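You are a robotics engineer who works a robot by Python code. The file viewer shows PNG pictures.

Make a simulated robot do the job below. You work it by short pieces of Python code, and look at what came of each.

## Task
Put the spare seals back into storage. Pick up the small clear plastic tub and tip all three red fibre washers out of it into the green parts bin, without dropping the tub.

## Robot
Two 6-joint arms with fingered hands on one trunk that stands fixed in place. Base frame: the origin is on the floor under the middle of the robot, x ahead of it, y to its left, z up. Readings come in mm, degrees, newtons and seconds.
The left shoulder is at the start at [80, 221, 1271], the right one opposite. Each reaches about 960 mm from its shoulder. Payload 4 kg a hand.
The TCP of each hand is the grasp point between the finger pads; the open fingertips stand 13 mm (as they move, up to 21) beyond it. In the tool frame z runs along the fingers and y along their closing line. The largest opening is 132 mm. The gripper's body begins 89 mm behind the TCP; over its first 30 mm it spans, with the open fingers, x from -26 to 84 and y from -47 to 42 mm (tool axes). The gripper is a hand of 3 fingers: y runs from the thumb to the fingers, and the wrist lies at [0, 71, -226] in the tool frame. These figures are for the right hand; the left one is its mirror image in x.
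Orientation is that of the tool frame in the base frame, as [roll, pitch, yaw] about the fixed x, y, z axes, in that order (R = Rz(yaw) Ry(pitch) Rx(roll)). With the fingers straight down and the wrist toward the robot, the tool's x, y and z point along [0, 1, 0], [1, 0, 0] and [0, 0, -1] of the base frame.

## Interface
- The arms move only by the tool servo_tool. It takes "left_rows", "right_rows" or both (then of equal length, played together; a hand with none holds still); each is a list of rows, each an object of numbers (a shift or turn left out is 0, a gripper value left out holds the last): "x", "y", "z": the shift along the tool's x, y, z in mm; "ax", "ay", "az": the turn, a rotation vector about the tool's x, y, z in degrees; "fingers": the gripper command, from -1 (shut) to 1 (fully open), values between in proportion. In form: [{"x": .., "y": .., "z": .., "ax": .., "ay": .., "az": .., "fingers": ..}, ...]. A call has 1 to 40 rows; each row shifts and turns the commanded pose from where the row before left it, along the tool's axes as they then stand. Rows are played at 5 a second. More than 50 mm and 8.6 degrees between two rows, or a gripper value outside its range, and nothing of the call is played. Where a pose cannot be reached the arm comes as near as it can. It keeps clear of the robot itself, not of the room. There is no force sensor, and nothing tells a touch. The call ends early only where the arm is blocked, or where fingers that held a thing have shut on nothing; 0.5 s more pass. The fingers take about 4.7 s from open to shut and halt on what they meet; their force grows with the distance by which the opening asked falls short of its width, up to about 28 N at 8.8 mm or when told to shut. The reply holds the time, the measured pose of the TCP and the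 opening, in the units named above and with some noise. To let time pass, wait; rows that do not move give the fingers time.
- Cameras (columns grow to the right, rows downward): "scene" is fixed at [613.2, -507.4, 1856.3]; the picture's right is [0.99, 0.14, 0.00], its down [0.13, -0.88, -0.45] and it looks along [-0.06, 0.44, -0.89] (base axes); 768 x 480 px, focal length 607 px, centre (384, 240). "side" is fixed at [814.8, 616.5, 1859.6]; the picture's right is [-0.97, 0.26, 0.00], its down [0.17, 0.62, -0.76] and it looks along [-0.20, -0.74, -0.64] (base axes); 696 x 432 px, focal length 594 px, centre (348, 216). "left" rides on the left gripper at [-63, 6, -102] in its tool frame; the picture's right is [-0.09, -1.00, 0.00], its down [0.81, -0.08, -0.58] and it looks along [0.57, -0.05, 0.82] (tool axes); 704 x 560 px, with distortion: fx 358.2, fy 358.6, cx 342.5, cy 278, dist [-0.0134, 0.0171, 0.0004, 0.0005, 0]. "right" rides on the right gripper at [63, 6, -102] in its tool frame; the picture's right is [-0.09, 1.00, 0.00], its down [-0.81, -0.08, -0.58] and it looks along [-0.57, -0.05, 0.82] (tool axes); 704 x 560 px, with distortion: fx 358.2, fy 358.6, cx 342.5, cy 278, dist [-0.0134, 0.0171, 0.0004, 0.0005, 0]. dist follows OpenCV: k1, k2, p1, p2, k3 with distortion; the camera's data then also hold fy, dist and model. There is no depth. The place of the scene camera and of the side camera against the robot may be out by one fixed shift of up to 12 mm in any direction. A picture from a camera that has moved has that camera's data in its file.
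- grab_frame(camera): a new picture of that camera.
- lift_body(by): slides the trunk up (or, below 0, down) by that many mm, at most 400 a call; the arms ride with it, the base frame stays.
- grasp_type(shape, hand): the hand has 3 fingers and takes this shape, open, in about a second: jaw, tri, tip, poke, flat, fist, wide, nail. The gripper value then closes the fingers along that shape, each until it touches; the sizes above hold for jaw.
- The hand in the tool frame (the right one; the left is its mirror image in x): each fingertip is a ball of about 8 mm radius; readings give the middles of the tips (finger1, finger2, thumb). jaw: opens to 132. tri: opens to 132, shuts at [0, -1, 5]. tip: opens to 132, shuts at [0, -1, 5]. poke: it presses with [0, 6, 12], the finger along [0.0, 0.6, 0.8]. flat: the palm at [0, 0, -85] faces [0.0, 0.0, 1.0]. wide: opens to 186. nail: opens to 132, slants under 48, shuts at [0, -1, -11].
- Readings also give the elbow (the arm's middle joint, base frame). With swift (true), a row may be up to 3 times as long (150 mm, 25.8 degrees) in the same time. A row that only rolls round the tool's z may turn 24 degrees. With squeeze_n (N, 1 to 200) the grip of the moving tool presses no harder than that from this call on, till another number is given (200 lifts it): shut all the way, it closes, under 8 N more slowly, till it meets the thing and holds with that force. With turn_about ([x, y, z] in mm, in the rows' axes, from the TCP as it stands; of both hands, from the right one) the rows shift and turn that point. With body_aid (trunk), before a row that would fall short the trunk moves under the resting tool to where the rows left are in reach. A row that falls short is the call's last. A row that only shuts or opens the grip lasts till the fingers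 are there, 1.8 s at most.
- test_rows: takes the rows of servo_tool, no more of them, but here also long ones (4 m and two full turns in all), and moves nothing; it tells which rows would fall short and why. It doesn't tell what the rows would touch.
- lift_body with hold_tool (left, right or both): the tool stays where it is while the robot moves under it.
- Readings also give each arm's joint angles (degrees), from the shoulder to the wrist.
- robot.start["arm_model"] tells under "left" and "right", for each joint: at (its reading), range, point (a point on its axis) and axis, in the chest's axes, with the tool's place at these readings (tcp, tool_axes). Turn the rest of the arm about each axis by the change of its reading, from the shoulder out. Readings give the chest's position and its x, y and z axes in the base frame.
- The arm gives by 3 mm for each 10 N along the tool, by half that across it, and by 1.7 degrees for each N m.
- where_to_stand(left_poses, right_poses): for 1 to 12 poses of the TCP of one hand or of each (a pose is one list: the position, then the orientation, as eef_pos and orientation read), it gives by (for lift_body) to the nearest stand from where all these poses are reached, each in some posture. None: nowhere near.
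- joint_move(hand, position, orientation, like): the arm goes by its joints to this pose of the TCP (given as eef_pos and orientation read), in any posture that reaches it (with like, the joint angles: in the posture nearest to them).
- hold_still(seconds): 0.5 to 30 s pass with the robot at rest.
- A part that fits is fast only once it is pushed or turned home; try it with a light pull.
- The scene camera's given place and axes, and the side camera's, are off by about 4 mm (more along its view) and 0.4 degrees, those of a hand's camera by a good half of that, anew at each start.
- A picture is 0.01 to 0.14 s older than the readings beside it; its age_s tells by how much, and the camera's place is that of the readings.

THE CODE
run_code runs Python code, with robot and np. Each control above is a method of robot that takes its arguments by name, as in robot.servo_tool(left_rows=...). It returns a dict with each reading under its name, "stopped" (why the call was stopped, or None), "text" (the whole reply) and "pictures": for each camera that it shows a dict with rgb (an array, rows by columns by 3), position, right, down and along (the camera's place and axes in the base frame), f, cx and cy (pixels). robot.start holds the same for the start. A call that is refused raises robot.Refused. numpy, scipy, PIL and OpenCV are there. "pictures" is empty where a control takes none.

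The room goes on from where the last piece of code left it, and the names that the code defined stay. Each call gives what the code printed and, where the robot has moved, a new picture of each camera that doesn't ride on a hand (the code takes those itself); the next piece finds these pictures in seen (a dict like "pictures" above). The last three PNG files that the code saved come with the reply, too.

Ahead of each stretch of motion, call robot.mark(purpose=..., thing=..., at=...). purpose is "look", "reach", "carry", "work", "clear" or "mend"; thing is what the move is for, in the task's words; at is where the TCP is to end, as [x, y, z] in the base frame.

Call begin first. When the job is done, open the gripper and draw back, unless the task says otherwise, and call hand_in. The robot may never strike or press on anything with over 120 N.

Request:
begin()

```text
The code runs in /workdir/runs/start0.
t: 0.0
left_eef_pos: [282.3, 428.6, 740.2]
left_orientation: [159.2, -20.2, 93.7]
left_width: 131.9
left_shape: jaw
left_fingertips: [[-12.0, 74.3, 4.7], [12.1, 74.6, 5.7], [0.2, -74.5, 4.2]]
left_joint angles: [33.2, -22.9, 0.0, 128.0, -28.3, -110.5, -34.8]
left_elbow: [-12.9, 161.3, 913.7]
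right_eef_pos: [254.8, -225.9, 1319.6]
right_orientation: [-179.9, 0.0, 90.1]
right_width: 132.0
right_shape: jaw
right_fingertips: [[12.2, 74.5, 5.0], [-12.3, 74.7, 4.7], [-0.7, -74.7, 3.8]]
right_joint angles: [1.2, 77.4, 0.0, 131.3, 0.8, 111.3, -0.6]
right_elbow: [454.5, -231.1, 1226.0]
trunk travel left (down, up): [-524.0, 316.0]
chest position: [1.8, 0.7, 1271.5]
chest axes: [[1.0, -0.0002, -0.0018], [0.0002, 1.0, 0.0], [0.0018, 0.0, 1.0]]
at 0 s; pictures: scene, side
```

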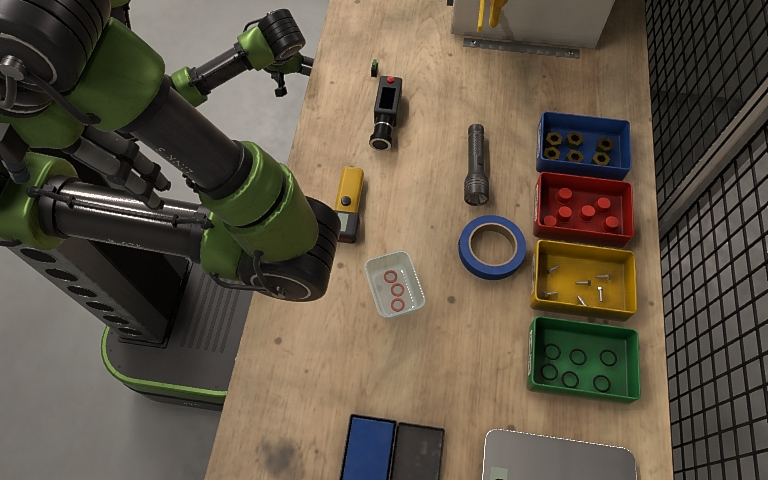

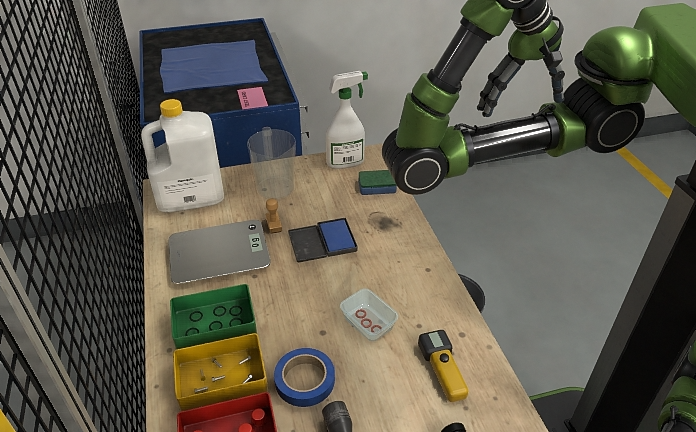

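```python
import numpy as np, cv2
from PIL import Image
S=robot.start
print(S.keys())
print(S['arm_model'])
for k,p in S['pictures'].items():
    print(k,{a:(b if a!='rgb' else b.shape) for a,b in p.items()})
def crop(p,box,name,s=6):
    im=Image.fromarray(p['rgb']).crop(box)
    im=im.resize((im.width*s,im.height*s),Image.BICUBIC); im.save(name)
crop(S['pictures']['scene'],(345,235,445,335),'a.png',9)
crop(S['pictures']['side'],(320,270,420,360),'b.png',9)
r=robot.grab_frame(camera='right')
print(r['text'])
Image.fromarray(r['pictures']['right']['rgb']).save('c.png')
```

```text
dict_keys(['stopped', 'text', 't', 'left_eef_pos', 'left_orientation', 'left_width', 'left_shape', 'left_fingertips', 'left_joint angles', 'left_elbow', 'right_eef_pos', 'right_orientation', 'right_width', 'right_shape', 'right_fingertips', 'right_joint angles', 'right_elbow', 'trunk travel left (down, up)', 'chest position', 'chest axes', 'pictures', 'arm_model'])
{'left': {'at': [33.17, -22.94, 0.0, 127.98, -28.3, -110.55, -34.84], 'range': [[-107.0, 107.0], [-66.0, 124.0], [0.0, 0.0], [2.0, 147.0], [-164.0, 164.0], [-115.0, 115.0], [-172.0, 172.0]], 'point': [[77.6, 220.8, 103.9], [77.7, 220.8, 0.3], [41.2, 196.8, -103.4], [-14.7, 159.9, -360.0], [82.0, 223.2, -368.1], [269.9, 346.1, -307.4], [245.7, 367.3, -369.5]], 'axis': [[-0.0018, 0.0, 1.0], [0.5472, -0.837, 0.0009], [0.0, 0.0, 0.0], [0.5472, -0.837, 0.0009], [-0.8079, -0.5284, -0.261], [0.5856, -0.6697, -0.4568], [0.3459, -0.3032, 0.8879]], 'slides': [False, False, False, False, False, False, False], 'tcp': [279.5, 428.0, -528.9], 'tool_axes': [[-0.0618, 0.9369, 0.344], [0.9395, -0.0617, 0.3369], [0.3368, 0.344, -0.8765]]}, 'right': {'at': [1.18, 77.43, 0.0, 131.3, 0.82, 111.31, -0.61], 'range': [[-107.0, 107.0], [-66.0, 124.0], [0.0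, 0.0], [2.0, 147.0], [-164.0, 164.0], [-115.0, 115.0], [-172.0, 172.0]], 'point': [[77.6, -220.9, 103.9], [77.7, -220.9, 0.3], [187.6, -223.1, -24.0], [452.0, -228.5, -43.7], [432.5, -228.2, 70.5], [320.3, -225.9, 274.3], [275.5, -225.9, 220.5]], 'axis': [[0.0018, 0.0, -1.0], [-0.0205, -0.9998, -0.0001], [0.0, 0.0, 0.0], [-0.0205, -0.9998, -0.0001], [-0.4822, 0.0098, 0.876], [-0.008, -0.9999, 0.0068], [-0.6409, -0.0001, -0.7676]], 'slides': [False, False, False, False, False, False, False], 'tcp': [250.2, -225.9, 48.5], 'tool_axes': [[-0.0001, 1.0, 0.0], [1.0, 0.0001, 0.0024], [0.0024, 0.0, -1.0]]}}
scene {'position': array([ 613.2, -507.4, 1856.3]), 'right': array([0.9899, 0.1415, 0.    ]), 'down': array([ 0.1265, -0.8846, -0.4488]), 'along': array([-0.0635,  0.4443, -0.8936]), 'f': 606.9, 'cx': 384.0, 'cy': 240.0, 'age_s': 0.03, 'rgb': (480, 768, 3)}
right {'position': array([ 261.7, -162.9, 1420.6]), 'right': array([ 0.9957, -0.0929, -0.0016]), 'down': array([-0.075 , -0.8146,  0.5751]), 'along': array([-0.0548, -0.5725, -0.8181]), 'f': 358.2, 'cx': 342.5, 'cy': 278.0, 'fy': 358.6, 'dist': array([-0.0134,  0.0171,  0.0004,  0.0005,  0.    ]), 'model': 'radial', 'age_s': 0.015, 'rgb': (560, 704, 3)}
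left {'position': array([256.7, 333. , 811.8]), 'right': array([-0.9313, -0.025 , -0.3635]), 'down': array([-0.3118,  0.5706,  0.7597]), 'along': array([ 0.1884,  0.8208, -0.5392]), 'f': 358.2, 'cx': 342.5, 'cy': 278.0, 'fy': 358.6, 'dist': array([-0.0134,  0.0171,  0.0004,  0.0005,  0.    ]), 'model': 'radial', 'age_s': 0.018, 'rgb': (560, 704, 3)}
side {'position': array([ 814.8,  616.5, 1859.6]), 'right': array([-0.9652,  0.2616,  0.    ]), 'down': array([ 0.1687,  0.6224, -0.7643]), 'along': array([-0.2   , -0.7377, -0.6448]), 'f': 593.5, 'cx': 348.0, 'cy': 216.0, 'age_s': 0.031, 'rgb': (432, 696, 3)}
taken
at 0 s; pictures: a.png, b.png, c.png
```

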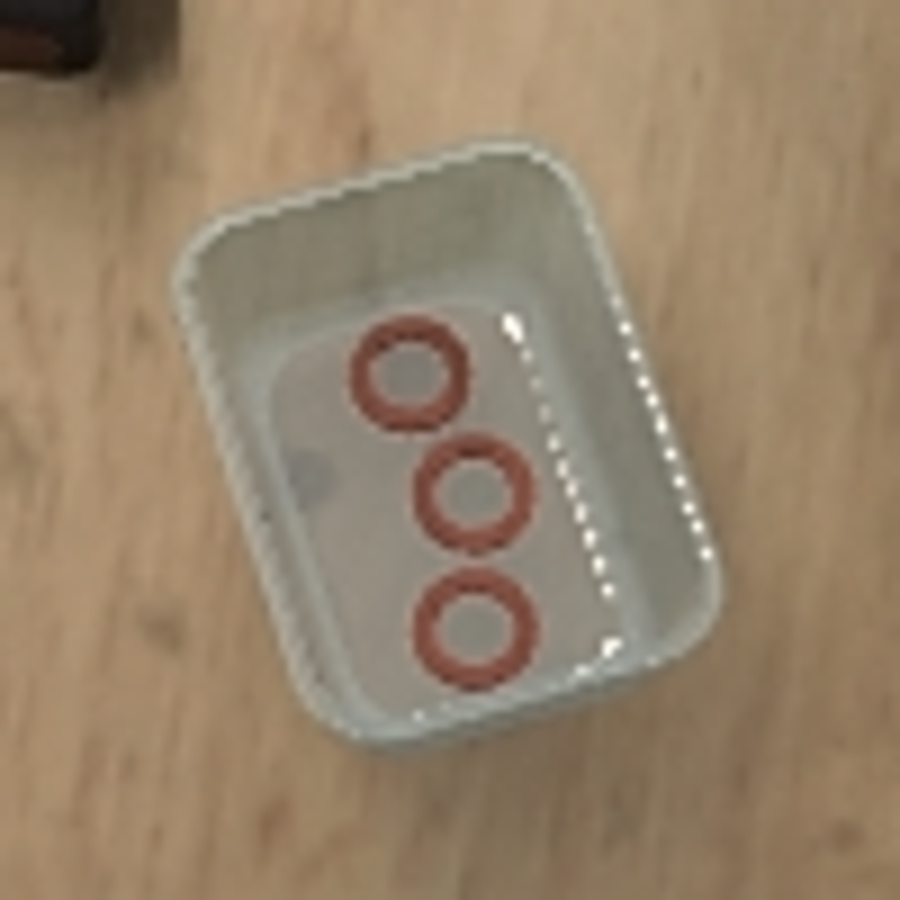

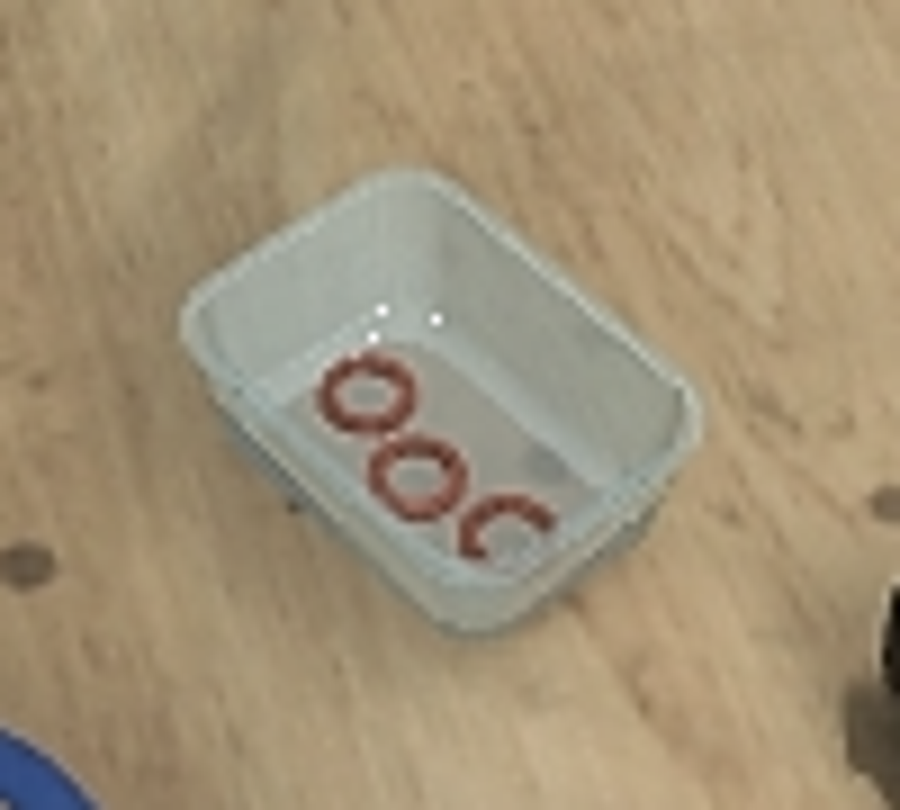

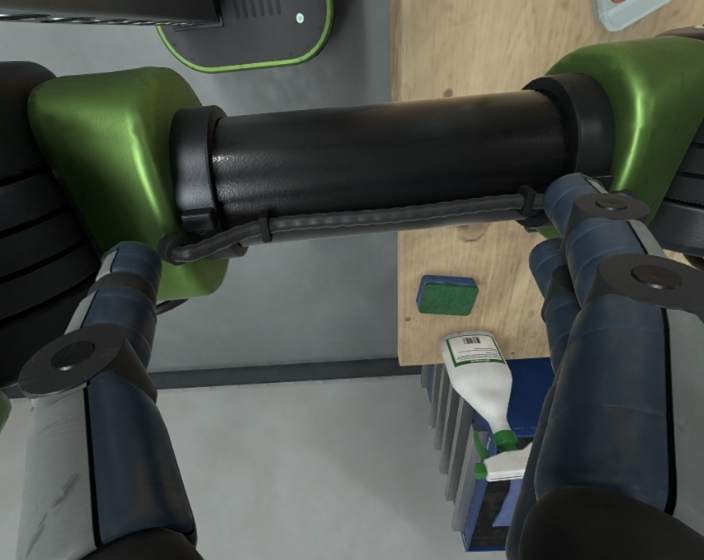

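```python
from scipy.spatial.transform import Rotation as Rot
sc=S['pictures']['scene']; sd=S['pictures']['side']
def ray(p,u,v):
    if 'dist' in p:
        K=np.array([[p['f'],0,p['cx']],[0,p['fy'],p['cy']],[0,0,1]])
        x,y=cv2.undistortPoints(np.array([[[u,v]]],float),K,np.array(p['dist']))[0,0]
    else:
        x=(u-p['cx'])/p['f']; y=(v-p['cy'])/p['f']
    d=p['right']*x+p['down']*y+p['along']
    return np.array(p['position'],float),d/np.linalg.norm(d)
def tri(obs):
    A=np.zeros((3,3));b=np.zeros(3);rs=[]
    for p,u,v in obs:
        o,d=ray(p,u,v);M=np.eye(3)-np.outer(d,d);A+=M;b+=M@o;rs.append((o,M))
    X=np.linalg.solve(A,b)
    return X.round(1),[round(np.linalg.norm(M@(X-o)),1) for o,M in rs]
def onz(p,u,v,z):
    o,d=ray(p,u,v);return o+d*(z-o[2])/d[2]
def proj(p,X):
    X=np.atleast_2d(X)-p['position']
    c=np.stack([X@p['right'],X@p['down'],X@p['along']],1)
    if 'dist' in p:
        K=np.array([[p['f'],0,p['cx']],[0,p['fy'],p['cy']],[0,0,1]])
        return cv2.projectPoints(c,np.zeros(3),np.zeros(3),K,np.array(p['dist']))[0][:,0]
    return np.stack([c[:,0]/c[:,2]*p['f']+p['cx'],c[:,1]/c[:,2]*p['f']+p['cy']],1)
A=lambda u,v:(sc,345+u/9,235+v/9)
B=lambda u,v:(sd,320+u/9,270+v/9)
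print('w1',tri([A(410,373),B(508,535)]))
print('w2',tri([A(474,493),B(417,479)]))
print('w3',tri([A(475,630),B(366,394)]))
print('knot',tri([A(308,478),B(545,465)]))
print('c -x+y',tri([A(188,240),B(698,420)]))
print('c +x+y',tri([A(545,152),B(465,595)]))
print('c +x-y',tri([A(712,625),B(187,322)]))
print('c -x-y',tri([A(340,738),B(405,175)]))
crop(sc,(510,225,660,415),'a.png',6)
crop(sd,(155,270,345,420),'b.png',6)
crop(sc,(230,150,540,480),'c.png',3)
```

```text
w1 (array([ 563.5, -106. ,  917.4]), [np.float64(3.6), np.float64(3.6)])
w2 (array([ 578.3, -127.7,  916.1]), [np.float64(3.8), np.float64(3.8)])
w3 (array([ 582.3, -154.5,  916.2]), [np.float64(3.5), np.float64(3.5)])
knot (array([ 547.6, -127.3,  911.7]), [np.float64(3.4), np.float64(3.4)])
c -x+y (array([522.1, -99.9, 950.6]), [np.float64(3.0), np.float64(3.0)])
c +x+y (array([584.2, -70.9, 946. ]), [np.float64(2.9), np.float64(2.9)])
c +x-y (array([ 623.9, -159.4,  948. ]), [np.float64(4.2), np.float64(4.2)])
c -x-y (array([ 562.9, -189.5,  947.5]), [np.float64(3.1), np.float64(3.1)])
at 0 s; pictures: a.png, b.png, c.png
```

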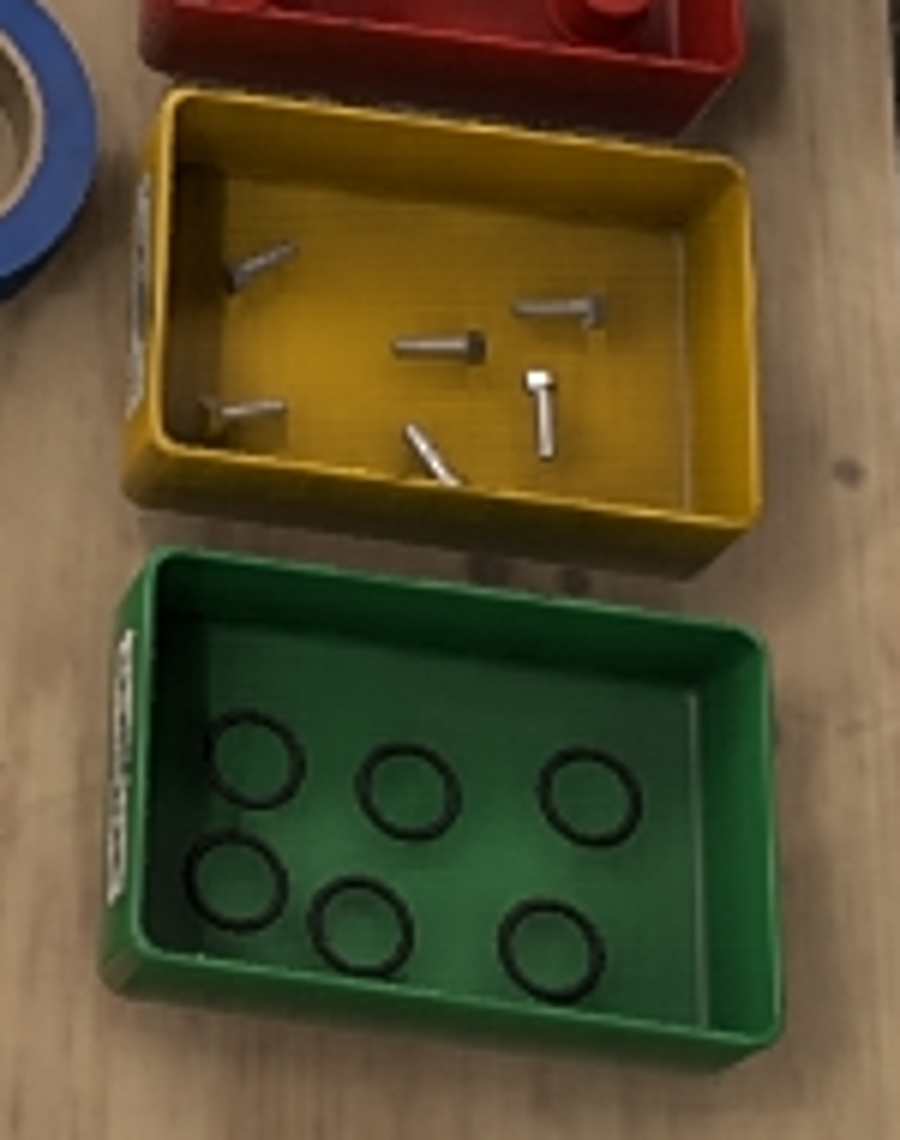

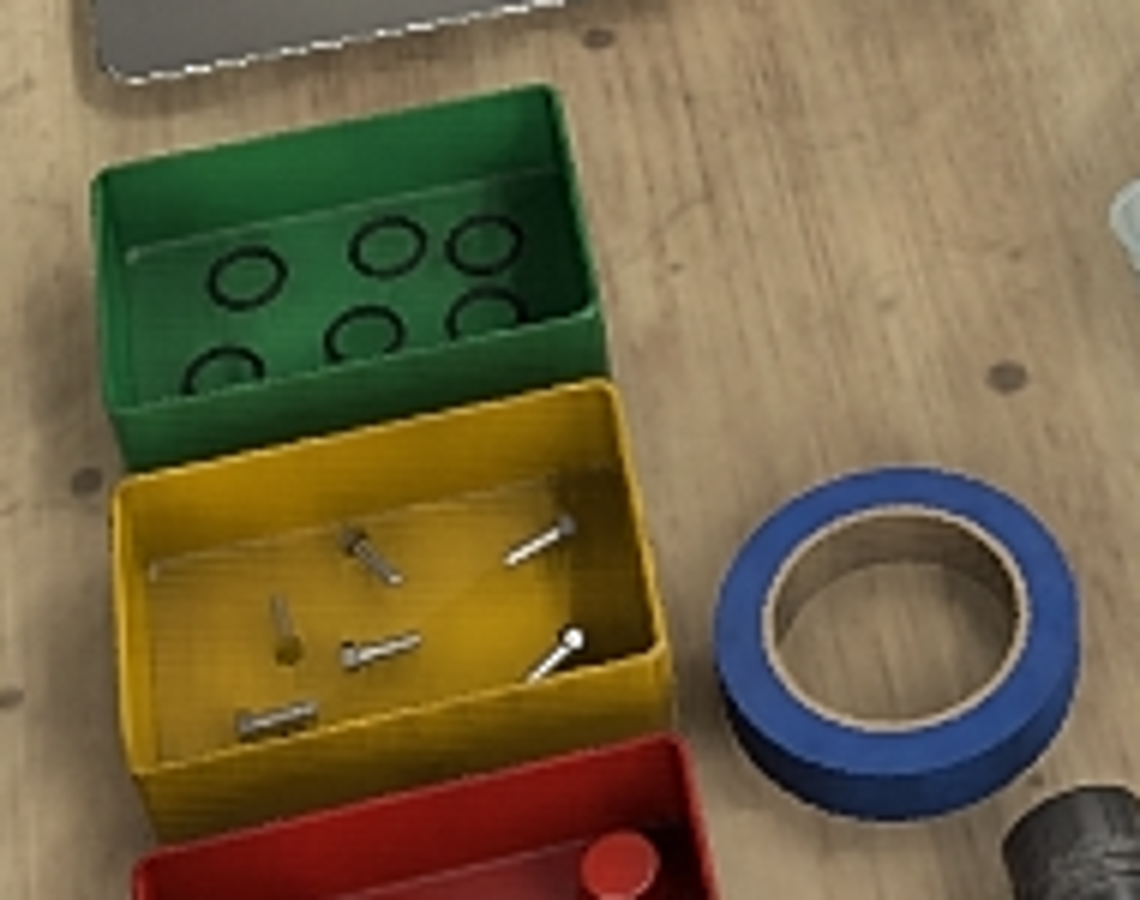

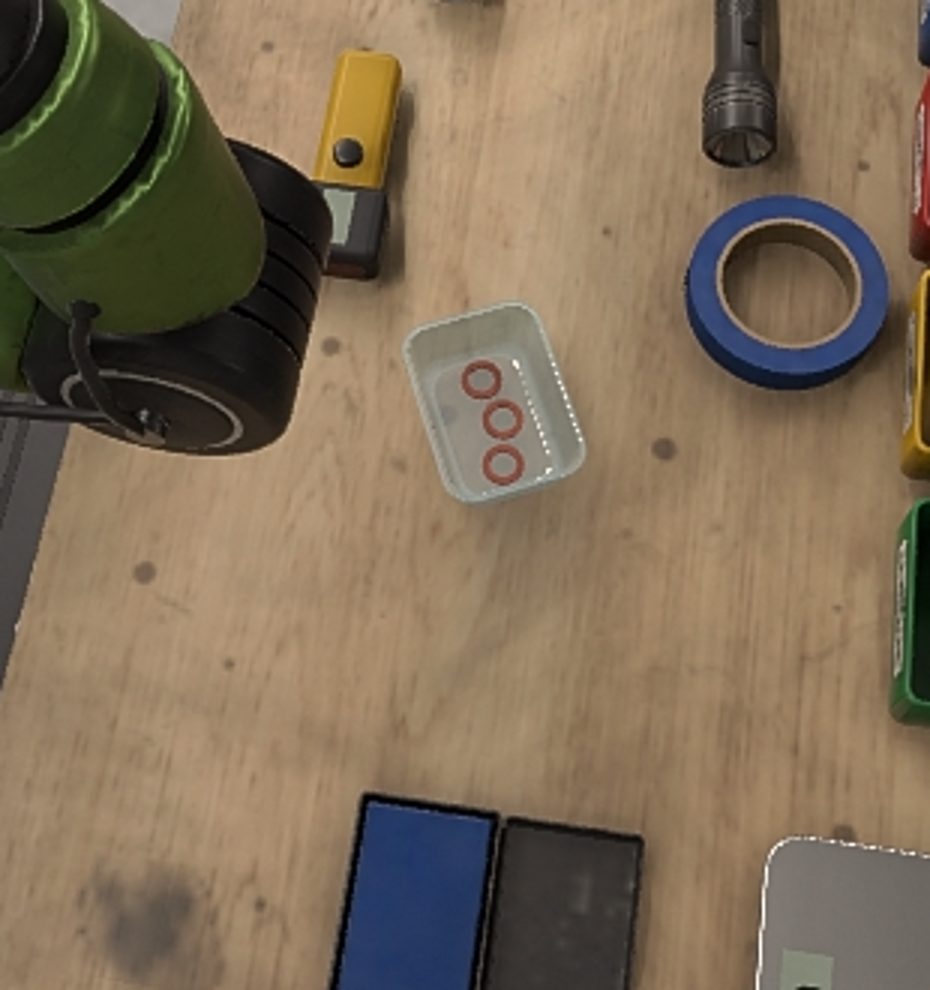

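```python
A=lambda u,v:(sc,510+u/6,225+v/6)
B=lambda u,v:(sd,155+u/6,270+v/6)
print('g -x+y',tri([A(157,550),B(597,310)]))
print('g +x+y',tri([A(765,630),B(105,415)]))
print('g +x-y',tri([A(778,1040),B(94,178)]))
print('g -x-y',tri([A(135,948),B(552,85)]))
print('oring',tri([A(552,950),B(247,278)]))
print('oring',tri([A(236,882),B(484,245)]))
print('knot',tri([(sc,230+664/3,150+448/3),B(1007,377)]))
print('knot',tri([(sc,230+145/3,150+572/3),(sd,428.5,270)]))
print('tape',tri([(sc,230+790/3,150+283/3),B(895,617)]))
for n,(u,v,z) in dict(stamp=(273,229,912),stamptop=(272,202,990),jug=(275,200,912),bottle=(190,205,912),spray=(346,162,912),sponge=(377,185,912),scale1=(170,282,930),scale2=(270,267,930),scale3=(262,220,930),pad1=(296,261,925),pad2=(357,250,925),pad3=(348,218,925),meter=(434,340,945),meter2=(457,398,940)).items():
    print(n,onz(sd,u,v,z).round())
# rectified view at the rim height
def rect(p,z,x0,x1,y0,y1,s=5):
    xs=np.arange(x0,x1,1/s);ys=np.arange(y1,y0,-1/s)
    X,Y=np.meshgrid(xs,ys)
    uv=proj(p,np.stack([X.ravel(),Y.ravel(),np.full(X.size,z)],1))
    return cv2.remap(p['rgb'],uv[:,0].reshape(X.shape).astype('f4')-.5,uv[:,1].reshape(X.shape).astype('f4')-.5,cv2.INTER_CUBIC)
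Image.fromarray(np.hstack([rect(sc,948,500,650,-205,-55),rect(sd,948,500,650,-205,-55)])).save('a.png')
crop(sd,(120,60,440,300),'b.png',4)
```

```text
g -x+y (array([ 798.6, -158.1,  955.9]), [np.float64(4.7), np.float64(4.7)])
g +x+y (array([ 954.7, -157.7,  955. ]), [np.float64(4.4), np.float64(4.4)])
g +x-y (array([ 954.2, -262.9,  952.9]), [np.float64(4.3), np.float64(4.3)])
g -x-y (array([ 797.9, -262.8,  954.4]), [np.float64(3.5), np.float64(3.5)])
oring (array([ 911.2, -237.8,  916.3]), [np.float64(4.6), np.float64(4.6)])
oring (array([ 830.7, -231.3,  915.8]), [np.float64(4.2), np.float64(4.2)])
knot (array([ 668.6, -130.4,  912. ]), [np.float64(3.8), np.float64(3.8)])
knot (array([ 399.8, -240.1,  911.5]), [np.float64(3.6), np.float64(3.6)])
tape (array([727.5, -30.9, 935.8]), [np.float64(4.6), np.float64(4.6)])
stamp [ 708. -468.  912.]
stamptop [ 703. -474.  990.]
jug [ 685. -578.  912.]
bottle [ 896. -614.  912.]
spray [ 465. -693.  912.]
sponge [ 414. -570.  912.]
scale1 [ 953. -335.  930.]
scale2 [ 738. -324.  930.]
scale3 [ 730. -487.  930.]
pad1 [ 678. -332.  925.]
pad2 [ 537. -331.  925.]
pad3 [ 527. -445.  925.]
meter [468. -31. 945.]
meter2 [474.  95. 940.]
at 0 s; pictures: a.png, b.png
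```

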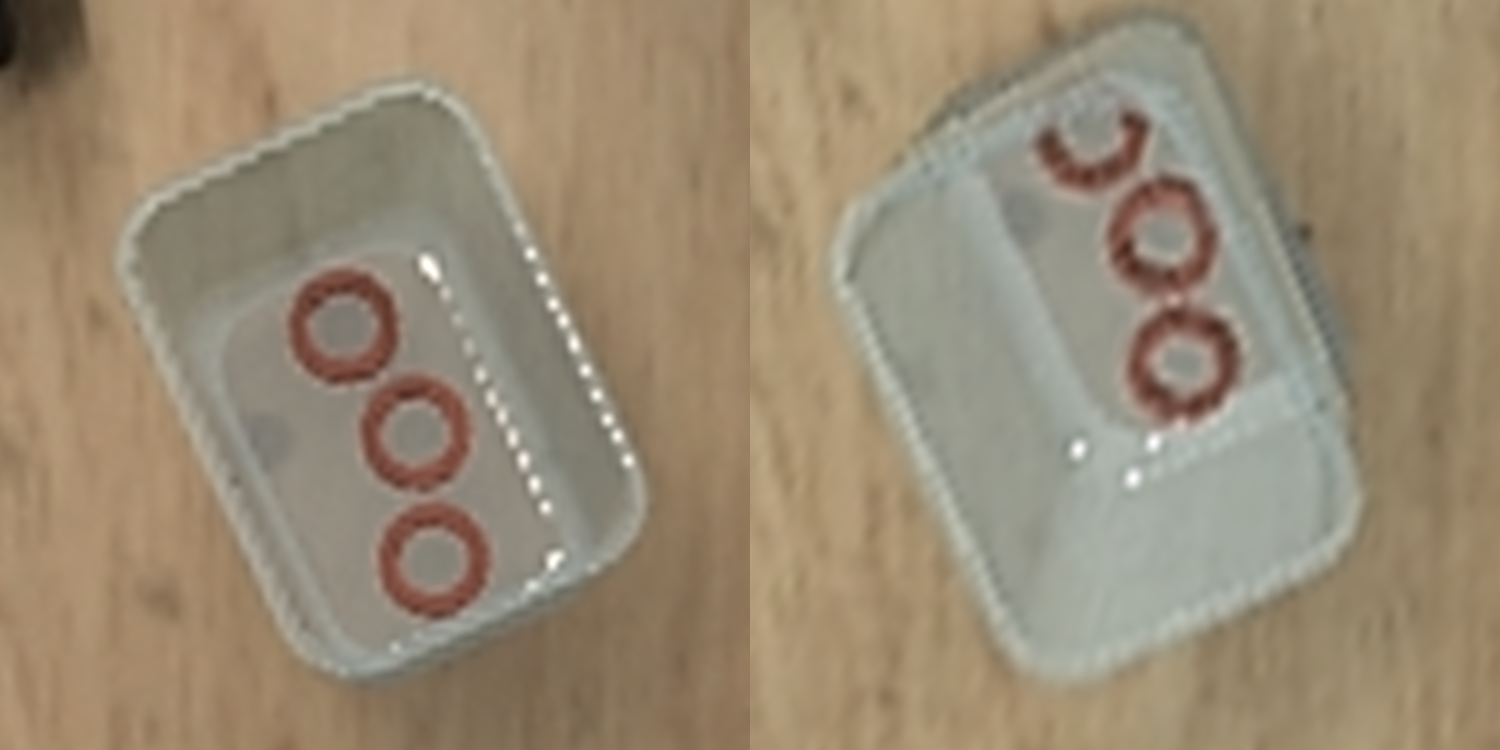

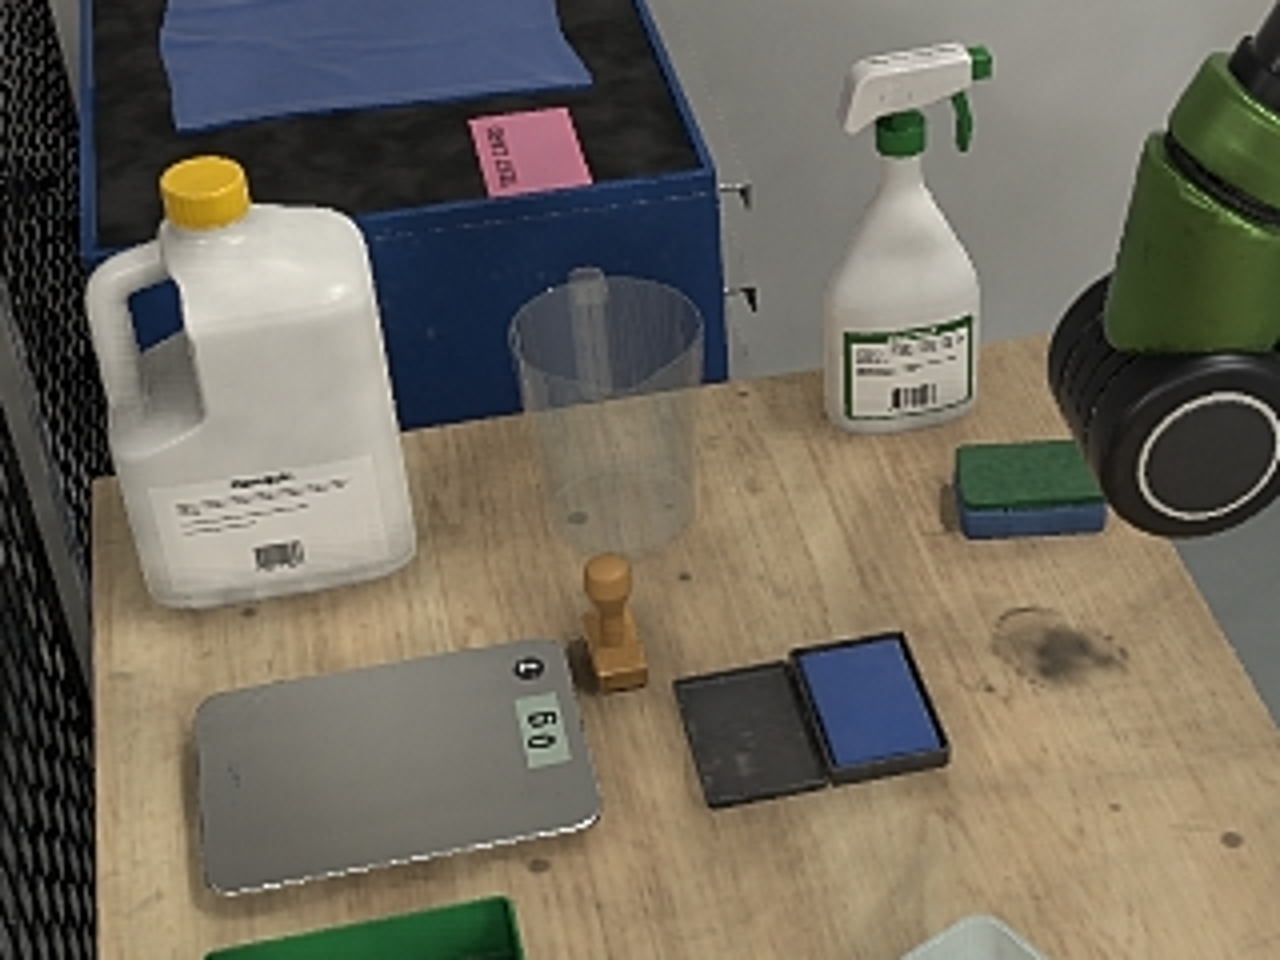

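```python
from scipy.optimize import least_squares
M=S['arm_model']['right']
q0=np.array(M['at']);PT=np.array(M['point']);AX=np.array(M['axis']);RG=np.array(M['range'])
T0=np.array(M['tcp']);R0=np.array(M['tool_axes']).T
CH=np.array(S['chest position'])
idx=[0,1,3,4,5,6]
def fk(q,lift=0,pts=False):
    R=np.eye(3);t=np.zeros(3);P=[]
    for i in range(7):
        P.append(R@PT[i]+t+CH+[0,0,lift])
        if i==2: continue
        Ri=Rot.from_rotvec(AX[i]/np.linalg.norm(AX[i])*np.radians(q[i]-q0[i])).as_matrix()
        t=t+R@(PT[i]-Ri@PT[i]);R=R@Ri
    p=R@T0+t+CH+[0,0,lift]
    return (p,R@R0,np.array(P)) if pts else (p,R@R0)
def ik(p,R,qs,lift=0):
    def f(x):
        q=np.zeros(7);q[idx]=x
        a,b=fk(q,lift)
        return np.r_[a-p,Rot.from_matrix(b@R.T).as_rotvec()*300]
    x0=np.clip(np.array(qs,float)[idx],RG[idx,0]+.1,RG[idx,1]-.1)
    s=least_squares(f,x0,bounds=(RG[idx,0],RG[idx,1]))
    q=np.zeros(7);q[idx]=s.x
    return q,np.linalg.norm(s.fun)
np.set_printoptions(precision=1,suppress=True,linewidth=170)
Z=np.array([0,0,1.])
def graspR(azd,al):
    d=np.array([np.cos(np.radians(azd)),np.sin(np.radians(azd)),0])
    w=np.cross(Z,d)
    z=np.sin(np.radians(al))*d-np.cos(np.radians(al))*Z
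    y=-w
    return np.stack([np.cross(y,z),y,z],1),d,w
rng=np.random.default_rng(0)
def allik(p,R,lift):
    out=[]
    for k in range(25):
        qs=rng.uniform(RG[:,0],RG[:,1]+1e-9)
        q,e=ik(p,R,qs,lift)
        if e<1 and not any(np.abs(q-o).max()<2 for o in out): out.append(q)
    return out
for lift in (120,180,240):
  for al in (45,):
    Rg,d,w=graspR(-65.5,al)
    pg=np.array([573,-130,936])-12*d
    for q in allik(pg,Rg,lift):
        P=fk(q,lift,True)[2]
        print(lift,al,q,'elbow',P[3],'wrist',P[5])
print('table edge',onz(sc,206,478,912),onz(sc,327,2,912),onz(sc,672,478,912))
```

```text
120 45 [-31.3   6.7   0.  101.5 138.6  68.   -8.9] elbow [ 149.8 -177.9 1023.9] wrist [ 437.6   -3.2 1095.5]
120 45 [-31.2   6.7   0.  101.6 -41.4 -68.  171.1] elbow [ 149.7 -178.  1023.8] wrist [ 437.5   -3.3 1095.5]
180 45 [-31.3   5.6   0.   92.9 135.4  60.8  -1.5] elbow [ 143.5 -181.7 1082.3] wrist [ 437.6   -3.2 1095.5]
240 45 [-31.3   6.1   0.   82.3 130.6  53.9   7.3] elbow [ 146.1 -180.1 1143. ] wrist [ 437.6   -3.2 1095.5]
table edge [ 344.6 -458.1  912. ] [342.  516.3 912. ] [1015.7 -362.1  912. ]
at 0 s; pictures: none, as the robot has not moved
```

```python
from scipy.spatial.transform import Slerp
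LIFT=200
Rg,d,w=graspR(-65.5,45)
def tubR(az,th=0,ro=0):
    return Rot.from_euler('ZYZ',[az,th,ro],degrees=True).as_matrix()
Rt0=tubR(-65.5)
G_R=Rt0.T@Rg; G_p=np.array([-14,0,-12.])   # tool in tub frame (origin rim centre)
tubpts=np.array([[sx*a,sy*b,z] for sx in(-1,1) for sy in(-1,1) for a,b,z in((53,27,0),(41,39,0),(50,36,0),(44,30,-36))])
def box(a,b,n=5):
    return np.array([[x,y,z] for x in np.linspace(a[0],b[0],n) for y in np.linspace(a[1],b[1],n) for z in np.linspace(a[2],b[2],n)])
fing=np.vstack([box((-24,40,-100),(24,75,-30)),box((-22,38,-30),(22,60,13)),box((-12,-75,-100),(12,-40,-30)),box((-10,-60,-30),(10,-38,13))])
body=box((-28,-47,-138),(84,45,-89))
def pourpath(az0,az1,th1,ro1,xy,N=20,zl=970,sp=(50,-18,0)):
    sl=Slerp([0,1],Rot.from_matrix([tubR(az0),tubR(az1,th1,ro1)]))
    out=[]
    for s in np.linspace(0,1,N+1):
        Rt=sl(s).as_matrix()
        o=np.zeros(3);o[:2]=np.array(xy)-(Rt@np.array(sp))[:2];o[2]=zl-(tubpts@Rt.T)[:,2].min()
        out.append((o+Rt@G_p,Rt@G_R,o,Rt))
    return out
def report(path,q):
    for p,R,o,Rt in path:
        q,e=ik(p,R,q,LIFT);P=fk(q,LIFT,True)[2]
        g=Rt.T@-Z
        f=fing@R.T+p;b=body@R.T+p
        print('tilt %3.0f dir %4.0f'%(np.degrees(np.arccos(-g[2])),np.degrees(np.arctan2(g[1],g[0]))),p.round(),q[idx].round(),round(e,1),'elb',P[3].round()[[0,2]],'wr',P[5].round(),'f',f[f[:,2].argmin()].round(),'b',b[b[:,2].argmin()].round())
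qg=np.array([-31.3,5.6,0,92.9,135.4,60.8,-1.5])
for a in [(-45,-140,125,10),(-50,-125,125,15)]:
    print(a);report(pourpath(*a,(876,-205),N=10),qg)
```

```text
(-45, -140, 125, 10)
tilt   0 dir    0 [ 843. -147.  994.] [-13.  42.  43. 164.  29. -39.] 4.2 elb [ 353. 1220.] wr [ 681.  -80. 1152.] f [ 812. -169.  969.] b [ 818.  -55. 1037.]
tilt  13 dir  -50 [ 849. -143. 1007.] [-12.  43.  44. 164.  27. -26.] 19.0 elb [ 356. 1222.] wr [ 687.  -86. 1166.] f [ 800. -171.  973.] b [ 759. -120. 1053.]
tilt  26 dir  -48 [ 853. -143. 1019.] [-11.  42.  47. 164.  25. -13.] 31.4 elb [ 354. 1219.] wr [ 689.  -98. 1175.] f [ 804. -158.  979.] b [ 764. -123. 1067.]
tilt  40 dir  -45 [ 858. -146. 1028.] [-10.  41.  50. 164.  22.  -1.] 40.5 elb [ 349. 1212.] wr [ 686. -116. 1178.] f [ 809. -147.  985.] b [ 768. -130. 1078.]
tilt  53 dir  -42 [ 861. -153. 1035.] [ -8.  39.  53. 164.  18.  13.] 45.8 elb [ 341. 1203.] wr [ 681. -140. 1173.] f [ 814. -140.  991.] b [ 772. -141. 1085.]
tilt  66 dir  -39 [ 864. -162. 1038.] [ -5.  37.  54. 164.  13.  26.] 46.6 elb [ 333. 1194.] wr [ 674. -167. 1161.] f [ 825. -179.  989.] b [ 786. -263. 1065.]
tilt  78 dir  -36 [ 865. -173. 1039.] [ -2.  35.  54. 164.   7.  40.] 42.8 elb [ 325. 1186.] wr [ 667. -196. 1144.] f [ 827. -175.  986.] b [ 779. -271. 1041.]
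tilt  91 dir  -32 [ 865. -187. 1044.] [  1.  33.  54. 164.   3.  53.] 35.7 elb [ 318. 1180.] wr [ 658. -225. 1128.] f [ 829. -173.  991.] b [ 772. -275. 1021.]
tilt 103 dir  -26 [ 864. -201. 1044.] [  6.  33.  53.  87.  -7. 143.] 0.0 elb [ 315. 1179.] wr [ 652. -276. 1117.] f [ 831. -173.  995.] b [ 765. -273. 1000.]
tilt 115 dir  -19 [ 862. -215. 1041.] [  7.  32.  49. 142.  -7. 102.] 0.0 elb [ 311. 1176.] wr [ 642. -287. 1090.] f [ 833. -174.  999.] b [ 759. -267.  979.]
tilt 125 dir  -10 [ 859. -228. 1035.] [  8.  32.  46. 164. -10.  93.] 8.3 elb [ 309. 1175.] wr [ 632. -299. 1066.] f [ 835. -177. 1003.] b [ 755. -257.  961.]
(-50, -125, 125, 15)
tilt   0 dir    0 [ 849. -144.  994.] [-14.  46.  35. 154.  28. -26.] 0.0 elb [ 369. 1242.] wr [ 692.  -68. 1154.] f [ 815. -164.  969.] b [ 831.  -51. 1037.]
tilt  13 dir  -43 [ 852. -142. 1007.] [-12.  45.  41. 164.  29. -24.] 6.1 elb [ 366. 1234.] wr [ 697.  -87. 1176.] f [ 801. -166.  975.] b [ 766. -112. 1056.]
tilt  26 dir  -42 [ 856. -142. 1019.] [-11.  45.  43. 164.  27. -12.] 27.0 elb [ 367. 1235.] wr [ 701.  -97. 1185.] f [ 804. -156.  982.] b [ 770. -119. 1072.]
tilt  39 dir  -40 [ 859. -146. 1028.] [-10.  44.  45. 164.  24.  -1.] 45.5 elb [ 363. 1229.] wr [ 700. -112. 1188.] f [ 808. -148.  988.] b [ 773. -130. 1084.]
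tilt  51 dir  -38 [ 862. -153. 1035.] [ -8.  42.  48. 164.  20.  12.] 60.7 elb [ 356. 1218.] wr [ 694. -132. 1182.] f [ 811. -143.  995.] b [ 775. -145. 1092.]
tilt  64 dir  -36 [ 864. -162. 1039.] [ -6.  39.  50. 164.  15.  24.] 71.3 elb [ 346. 1206.] wr [ 686. -157. 1168.] f [ 823. -183.  992.] b [ 796. -269. 1071.]
tilt  77 dir  -33 [ 865. -174. 1039.] [ -3.  37.  50. 164.   8.  38.] 76.3 elb [ 337. 1197.] wr [ 677. -186. 1144.] f [ 824. -181.  988.] b [ 791. -281. 1046.]
tilt  89 dir  -30 [ 865. -187. 1043.] [  6.  38.  49.  71. -21. 144.] 0.0 elb [ 340. 1201.] wr [ 678. -288. 1148.] f [ 825. -180.  992.] b [ 785. -289. 1025.]
tilt 101 dir  -26 [ 864. -201. 1044.] [  9.  38.  45.  95. -20. 133.] 0.0 elb [ 339. 1201.] wr [ 670. -311. 1122.] f [ 826. -181.  995.] b [ 779. -291. 1003.]
tilt 114 dir  -22 [ 863. -215. 1042.] [ 10.  39.  38. 120. -22. 120.] 0.0 elb [ 341. 1205.] wr [ 660. -328. 1090.] f [ 827. -182.  998.] b [ 774. -289.  981.]
tilt 125 dir  -15 [ 860. -229. 1036.] [ 12.  42.  25. 143. -29. 109.] 0.0 elb [ 356. 1221.] wr [ 651. -337. 1055.] f [ 828. -185. 1000.] b [ 769. -281.  959.]
at 0 s; pictures: none, as the robot has not moved
```

```python
for a in [(-65.5,-165,125,10),(-70,-175,125,5),(-80,-175,128,5)]:
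    print(a);report(pourpath(*a,(880,-208),N=10),qg)
```

```text
(-65.5, -165, 125, 10)
code5:27: RuntimeWarning: invalid value encountered in arccos
  print('tilt %3.0f dir %4.0f'%(np.degrees(np.arccos(-g[2])),np.degrees(np.arctan2(g[1],g[0]))),p.round(),q[idx].round(),round(e,1),'elb',P[3].round()[[0,2]],'wr',P[5].round(),'f',f[f[:,2].argmin()].round(),'b',b[b[:,2].argmin()].round())
tilt nan dir    0 [ 870. -142.  994.] [-16.  59.  12. 123.  28.  14.] 31.6 elb [ 408. 1311.] wr [ 707.  -42. 1165.] f [ 833. -152.  969.] b [ 878.  -48. 1037.]
tilt  13 dir  -52 [ 876. -141. 1007.] [-15.  60.  12. 119.  26.  30.] 18.6 elb [ 413. 1318.] wr [ 717.  -55. 1178.] f [ 821. -149.  973.] b [ 800.  -86. 1052.]
tilt  27 dir  -50 [ 881. -142. 1018.] [-13.  61.  12. 113.  24.  48.] 4.7 elb [ 416. 1322.] wr [ 724.  -70. 1184.] f [ 830. -138.  978.] b [ 804.  -91. 1066.]
tilt  40 dir  -47 [ 884. -146. 1028.] [-11.  51.  31. 124.  25.  47.] 0.0 elb [ 390. 1268.] wr [ 718.  -91. 1187.] f [ 839. -130.  983.] b [ 806.  -98. 1076.]
tilt  53 dir  -44 [ 885. -153. 1034.] [-10.  46.  42. 124.  25.  58.] 0.0 elb [ 370. 1237.] wr [ 705. -114. 1182.] f [ 847. -124.  990.] b [ 806. -108. 1083.]
tilt  66 dir  -41 [ 884. -163. 1038.] [ -8.  41.  48. 119.  24.  75.] 0.0 elb [ 352. 1214.] wr [ 690. -136. 1170.] f [ 843. -164.  987.] b [ 773. -226. 1063.]
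tilt  79 dir  -37 [ 881. -174. 1039.] [ -6.  37.  52. 109.  23.  97.] 0.0 elb [ 335. 1197.] wr [ 675. -155. 1153.] f [ 846. -161.  985.] b [ 763. -230. 1039.]
tilt  91 dir  -33 [ 876. -186. 1044.] [ -5.  34.  55. 100.  24. 119.] 0.0 elb [ 320. 1182.] wr [ 659. -170. 1136.] f [ 850. -160.  990.] b [ 756. -229. 1019.]
tilt 103 dir  -27 [ 870. -199. 1044.] [ -4.  31.  55.  91.  27. 142.] 0.0 elb [ 307. 1171.] wr [ 645. -180. 1114.] f [ 852. -160.  995.] b [ 751. -225.  999.]
tilt 115 dir  -20 [ 863. -211. 1041.] [ -4.  30.  54.  83.  31. 163.] 0.0 elb [ 298. 1165.] wr [ 633. -184. 1088.] f [ 854. -162.  999.] b [ 748. -216.  979.]
tilt 125 dir  -10 [ 855. -222. 1035.] [ -4.  27.  56.  88.  35. 172.] 15.4 elb [ 285. 1156.] wr [ 619. -183. 1079.] f [ 855. -165. 1003.] b [ 749. -204.  961.]
(-70, -175, 125, 5)
tilt   0 dir    0 [ 875. -142.  994.] [-16.  59.  12. 121.  31.  19.] 44.4 elb [ 408. 1314.] wr [ 709.  -39. 1169.] f [ 837. -149.  969.] b [ 891.  -48. 1037.]
tilt  14 dir  -52 [ 882. -140. 1007.] [-15.  60.  12. 117.  29.  35.] 31.7 elb [ 413. 1320.] wr [ 717.  -50. 1182.] f [ 827. -144.  973.] b [ 811.  -80. 1053.]
tilt  27 dir  -50 [ 887. -142. 1019.] [-14.  61.  12. 110.  28.  53.] 17.7 elb [ 416. 1324.] wr [ 724.  -63. 1189.] f [ 837. -134.  978.] b [ 816.  -84. 1066.]
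tilt  40 dir  -47 [ 890. -147. 1028.] [-12.  61.  12. 102.  27.  74.] 3.2 elb [ 418. 1324.] wr [ 727.  -78. 1188.] f [ 848. -126.  984.] b [ 818.  -92. 1077.]
tilt  54 dir  -43 [ 891. -155. 1035.] [-11.  50.  33. 112.  29.  74.] 0.0 elb [ 387. 1262.] wr [ 716.  -99. 1184.] f [ 857. -121.  991.] b [ 817. -102. 1084.]
tilt  67 dir  -40 [ 890. -165. 1038.] [ -9.  44.  42. 109.  30.  88.] 0.0 elb [ 366. 1231.] wr [ 700. -119. 1172.] f [ 848. -160.  988.] b [ 772. -215. 1062.]
tilt  80 dir  -36 [ 886. -176. 1040.] [ -8.  40.  48. 104.  31. 106.] 0.0 elb [ 347. 1208.] wr [ 683. -136. 1155.] f [ 852. -158.  987.] b [ 762. -217. 1039.]
tilt  92 dir  -30 [ 880. -189. 1044.] [ -7.  36.  52.  99.  33. 124.] 0.0 elb [ 329. 1191.] wr [ 667. -149. 1139.] f [ 856. -157.  992.] b [ 754. -215. 1019.]
tilt 104 dir  -24 [ 872. -201. 1044.] [ -6.  33.  53.  94.  36. 143.] 0.0 elb [ 315. 1178.] wr [ 652. -157. 1118.] f [ 859. -158.  997.] b [ 750. -209.  999.]
tilt 115 dir  -16 [ 863. -213. 1040.] [ -6.  31.  52.  89.  40. 162.] 0.0 elb [ 305. 1171.] wr [ 639. -160. 1093.] f [ 860. -160. 1001.] b [ 748. -199.  980.]
tilt 125 dir   -5 [ 854. -223. 1033.] [ -6.  29.  55.  93.  44. 172.] 14.7 elb [ 292. 1161.] wr [ 625. -160. 1083.] f [ 860. -164. 1005.] b [ 750. -186.  963.]
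(-80, -175, 128, 5)
tilt   0 dir    0 [ 887. -142.  994.] [-16.  60.  12. 119.  37.  26.] 73.2 elb [ 410. 1319.] wr [ 712.  -34. 1180.] f [ 848. -142.  969.] b [ 919.  -52. 1037.]
tilt  14 dir  -48 [ 893. -142. 1008.] [-15.  61.  12. 116.  35.  40.] 56.7 elb [ 415. 1326.] wr [ 721.  -46. 1193.] f [ 837. -136.  974.] b [ 833.  -71. 1055.]
tilt  27 dir  -45 [ 897. -145. 1020.] [-14.  62.  12. 112.  34.  56.] 38.6 elb [ 419. 1330.] wr [ 728.  -60. 1200.] f [ 848. -128.  980.] b [ 835.  -78. 1070.]
tilt  41 dir  -43 [ 898. -150. 1029.] [-13.  62.  12. 106.  33.  74.] 19.6 elb [ 420. 1330.] wr [ 732.  -76. 1200.] f [ 857. -122.  987.] b [ 834.  -88. 1082.]
tilt  54 dir  -40 [ 897. -158. 1036.] [-11.  61.  12.  99.  32.  93.] 0.9 elb [ 420. 1325.] wr [ 732.  -92. 1192.] f [ 848. -160.  993.] b [ 786. -203. 1086.]
tilt  67 dir  -37 [ 894. -168. 1039.] [-10.  48.  37. 109.  34.  92.] 0.0 elb [ 379. 1248.] wr [ 711. -115. 1179.] f [ 852. -158.  990.] b [ 773. -210. 1063.]
tilt  81 dir  -33 [ 888. -179. 1040.] [ -8.  41.  46. 106.  34. 107.] 0.0 elb [ 353. 1215.] wr [ 689. -134. 1160.] f [ 855. -157.  989.] b [ 762. -214. 1039.]
tilt  93 dir  -29 [ 880. -191. 1044.] [ -7.  36.  51. 100.  35. 125.] 0.0 elb [ 331. 1192.] wr [ 669. -149. 1141.] f [ 858. -157.  993.] b [ 754. -213. 1018.]
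tilt 106 dir  -23 [ 871. -203. 1043.] [ -6.  33.  53.  93.  37. 145.] 0.0 elb [ 314. 1177.] wr [ 650. -158. 1115.] f [ 859. -158.  997.] b [ 749. -208.  996.]
tilt 118 dir  -15 [ 861. -214. 1039.] [ -6.  31.  51.  86.  41. 167.] 0.0 elb [ 303. 1169.] wr [ 635. -161. 1085.] f [ 859. -161. 1001.] b [ 748. -199.  975.]
tilt 128 dir   -5 [ 850. -223. 1032.] [ -6.  27.  57.  93.  44. 172.] 26.8 elb [ 283. 1155.] wr [ 617. -162. 1084.] f [ 859. -164. 1004.] b [ 751. -186.  956.]
at 0 s; pictures: none, as the robot has not moved
```

```python
def pourpath(az0,az1,th1,ro1,xy0,xy1,N=20,zl=972,sp=(50,-18,0)):
    sl=Slerp([0,1],Rot.from_matrix([tubR(az0),tubR(az1,th1,ro1)]))
    out=[]
    for s in np.linspace(0,1,N+1):
        Rt=sl(s).as_matrix()
        k=min(1,s/0.65);k=1-(1-k)**1.5
        xy=np.array(xy0)*(1-k)+np.array(xy1)*k
        o=np.zeros(3);o[:2]=xy-(Rt@np.array(sp))[:2];o[2]=zl-(tubpts@Rt.T)[:,2].min()
        out.append((o+Rt@G_p,Rt@G_R,o,Rt))
    return out
import warnings; warnings.simplefilter('ignore')
LIFT=120
for a in [(-60,-160,130,10,(845,-195),(880,-212)),(-60,-168,130,10,(845,-195),(885,-215))]:
    print(a);report(pourpath(*a,N=10),qg)
```

```text
(-60, -160, 130, 10, (845, -195), (880, -212))
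tilt   0 dir    0 [ 829. -131.  996.] [-18.  45.  51. 148.  47. -18.] 0.0 elb [ 359. 1155.] wr [ 688.  -28. 1156.] f [ 792. -144.  971.] b [ 828.  -35. 1039.]
tilt  14 dir  -53 [ 842. -132. 1009.] [-15.  45.  55. 152.  44. -10.] 0.0 elb [ 360. 1152.] wr [ 692.  -53. 1174.] f [ 789. -146.  975.] b [ 761.  -86. 1055.]
tilt  28 dir  -50 [ 854. -137. 1021.] [-13.  43.  59. 155.  41.  -0.] 0.0 elb [ 358. 1146.] wr [ 692.  -81. 1184.] f [ 803. -138.  980.] b [ 771.  -94. 1068.]
tilt  41 dir  -48 [ 863. -144. 1030.] [-10.  42.  63. 157.  37.  10.] 0.0 elb [ 353. 1137.] wr [ 688. -110. 1186.] f [ 817. -132.  985.] b [ 779. -105. 1077.]
tilt  55 dir  -45 [ 869. -154. 1037.] [ -8.  39.  66. 157.  32.  23.] 0.0 elb [ 345. 1126.] wr [ 682. -138. 1180.] f [ 826. -172.  991.] b [ 775. -230. 1083.]
tilt  68 dir  -42 [ 873. -166. 1040.] [ -5.  37.  68. 154.  27.  39.] 0.0 elb [ 333. 1114.] wr [ 672. -164. 1164.] f [ 834. -170.  987.] b [ 769. -242. 1059.]
tilt  82 dir  -38 [ 874. -179. 1042.] [ -3.  34.  70. 146.  23.  59.] 0.0 elb [ 320. 1102.] wr [ 661. -186. 1145.] f [ 841. -169.  987.] b [ 763. -248. 1035.]
tilt  95 dir  -34 [ 870. -192. 1046.] [ -2.  31.  71. 134.  21.  85.] 0.0 elb [ 305. 1090.] wr [ 648. -202. 1125.] f [ 844. -168.  992.] b [ 757. -247. 1014.]
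tilt 107 dir  -28 [ 865. -206. 1046.] [ -1.  28.  71. 118.  20. 115.] 0.0 elb [ 291. 1080.] wr [ 635. -211. 1100.] f [ 846. -168.  996.] b [ 752. -242.  992.]
tilt 119 dir  -21 [ 858. -218. 1041.] [ -1.  26.  70. 102.  23. 144.] 0.0 elb [ 280. 1072.] wr [ 624. -215. 1071.] f [ 848. -169.  999.] b [ 750. -232.  970.]
tilt 130 dir  -10 [ 851. -230. 1034.] [ -1.  25.  67.  91.  28. 169.] 0.0 elb [ 272. 1068.] wr [ 615. -212. 1042.] f [ 803. -168. 1003.] b [ 750. -218.  952.]
(-60, -168, 130, 10, (845, -195), (885, -215))
tilt   0 dir    0 [ 829. -131.  996.] [-18.  45.  51. 148.  47. -18.] 0.0 elb [ 359. 1155.] wr [ 688.  -28. 1156.] f [ 792. -144.  971.] b [ 828.  -35. 1039.]
tilt  14 dir  -57 [ 844. -133. 1009.] [-15.  45.  55. 150.  43.  -8.] 0.0 elb [ 360. 1153.] wr [ 692.  -52. 1171.] f [ 791. -146.  974.] b [ 762.  -86. 1053.]
tilt  28 dir  -54 [ 857. -138. 1020.] [-13.  44.  58. 151.  39.   3.] 0.0 elb [ 358. 1146.] wr [ 692.  -77. 1179.] f [ 808. -138.  978.] b [ 774.  -93. 1064.]
tilt  42 dir  -51 [ 867. -145. 1030.] [-11.  42.  61. 150.  35.  16.] 0.0 elb [ 353. 1138.] wr [ 688. -103. 1178.] f [ 824. -132.  983.] b [ 783. -103. 1073.]
tilt  55 dir  -48 [ 874. -155. 1036.] [ -9.  39.  64. 146.  30.  33.] 0.0 elb [ 344. 1127.] wr [ 682. -127. 1170.] f [ 838. -129.  988.] b [ 789. -115. 1078.]
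tilt  69 dir  -45 [ 879. -167. 1039.] [ -7.  37.  66. 138.  27.  53.] 0.0 elb [ 334. 1115.] wr [ 673. -149. 1154.] f [ 842. -170.  985.] b [ 768. -235. 1055.]
tilt  82 dir  -41 [ 879. -180. 1042.] [ -5.  34.  67. 126.  25.  78.] 0.0 elb [ 322. 1104.] wr [ 663. -166. 1136.] f [ 849. -169.  985.] b [ 763. -239. 1031.]
tilt  96 dir  -36 [ 875. -193. 1046.] [ -4.  32.  69. 114.  25. 104.] 0.0 elb [ 308. 1092.] wr [ 650. -177. 1117.] f [ 854. -167.  990.] b [ 758. -237. 1010.]
tilt 108 dir  -30 [ 869. -206. 1046.] [ -4.  29.  69. 102.  28. 129.] 0.0 elb [ 295. 1083.] wr [ 639. -183. 1094.] f [ 856. -167.  995.] b [ 754. -229.  989.]
tilt 120 dir  -22 [ 862. -218. 1041.] [ -4.  27.  67.  93.  33. 152.] 0.0 elb [ 286. 1077.] wr [ 629. -183. 1068.] f [ 858. -168.  999.] b [ 753. -218.  969.]
tilt 130 dir  -10 [ 854. -228. 1034.] [ -4.  27.  64.  89.  39. 171.] 0.0 elb [ 281. 1074.] wr [ 623. -178. 1042.] f [ 815. -160. 1003.] b [ 755. -203.  952.]
at 0 s; pictures: none, as the robot has not moved
```

```python
TUB=np.array([573,-130,948.])
pg=TUB+Rt0@G_p
pre=pg-Rg[:,2]*70+Z*35
qpre,e=ik(pre,Rg,qg,LIFT);print(pre,qpre,e)
for s in np.linspace(0,1,11):
    q=q0*(1-s)+qpre*s
    p,R,P=fk(q,LIFT,True);print(round(s,1),p,'elb',P[3],'wr',P[5])
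eul=lambda R:[float(v) for v in Rot.from_matrix(R).as_euler('xyz',degrees=True)]
path=pourpath(-62,-160,128,10,(845,-195),(880,-212),N=8)
print(robot.where_to_stand(right_poses=[list(map(float,pre))+eul(Rg),list(map(float,pg))+eul(Rg)]+[list(map(float,p))+eul(R) for p,R,_,_ in path])['text'])
```

```text
[ 546.7  -72.2 1020.5] [-38.1  12.2   0.  109.3 136.8  82.  -13.3] 2.055504562216564e-13
0.0 [ 252.  -225.2 1440. ] elb [ 453.8 -227.8 1347.8] wr [ 322.1 -225.2 1665.8]
0.1 [ 256.6 -253.3 1434.6] elb [ 446.  -202.5 1305.5] wr [ 364.1 -206.5 1639.8]
0.2 [ 277.6 -280.6 1431.6] elb [ 431.8 -178.9 1264.4] wr [ 401.7 -182.4 1607.2]
0.3 [ 315.7 -301.4 1425.8] elb [ 411.7 -157.9 1224.9] wr [ 433.3 -153.9 1568.3]
0.4 [ 367.8 -310.  1411.8] elb [ 386.1 -140.7 1187.5] wr [ 457.7 -122.1 1523.7]
0.5 [ 427.8 -302.6 1384.5] elb [ 356.  -127.9 1152.8] wr [ 473.6  -88.5 1473.9]
0.6 [ 487.  -277.7 1340.9] elb [ 322.2 -120.3 1121.2] wr [ 480.5  -54.9 1419.7]
0.7 [ 536.1 -236.9 1279.8] elb [ 285.7 -118.4 1093.1] wr [ 478.   -23.1 1362.2]
0.8 [ 566.3 -184.5 1203. ] elb [ 247.6 -122.4 1068.9] wr [ 466.     5.2 1302.3]
0.9 [ 570.9 -127.1 1114.5] elb [ 209.1 -132.5 1048.9] wr [ 445.2   28.  1241.2]
1.0 [ 546.7  -72.2 1020.5] elb [ 171.3 -148.6 1033.3] wr [ 416.2   43.7 1180.1]
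by: -100.0
at 0 s; pictures: scene, side
```

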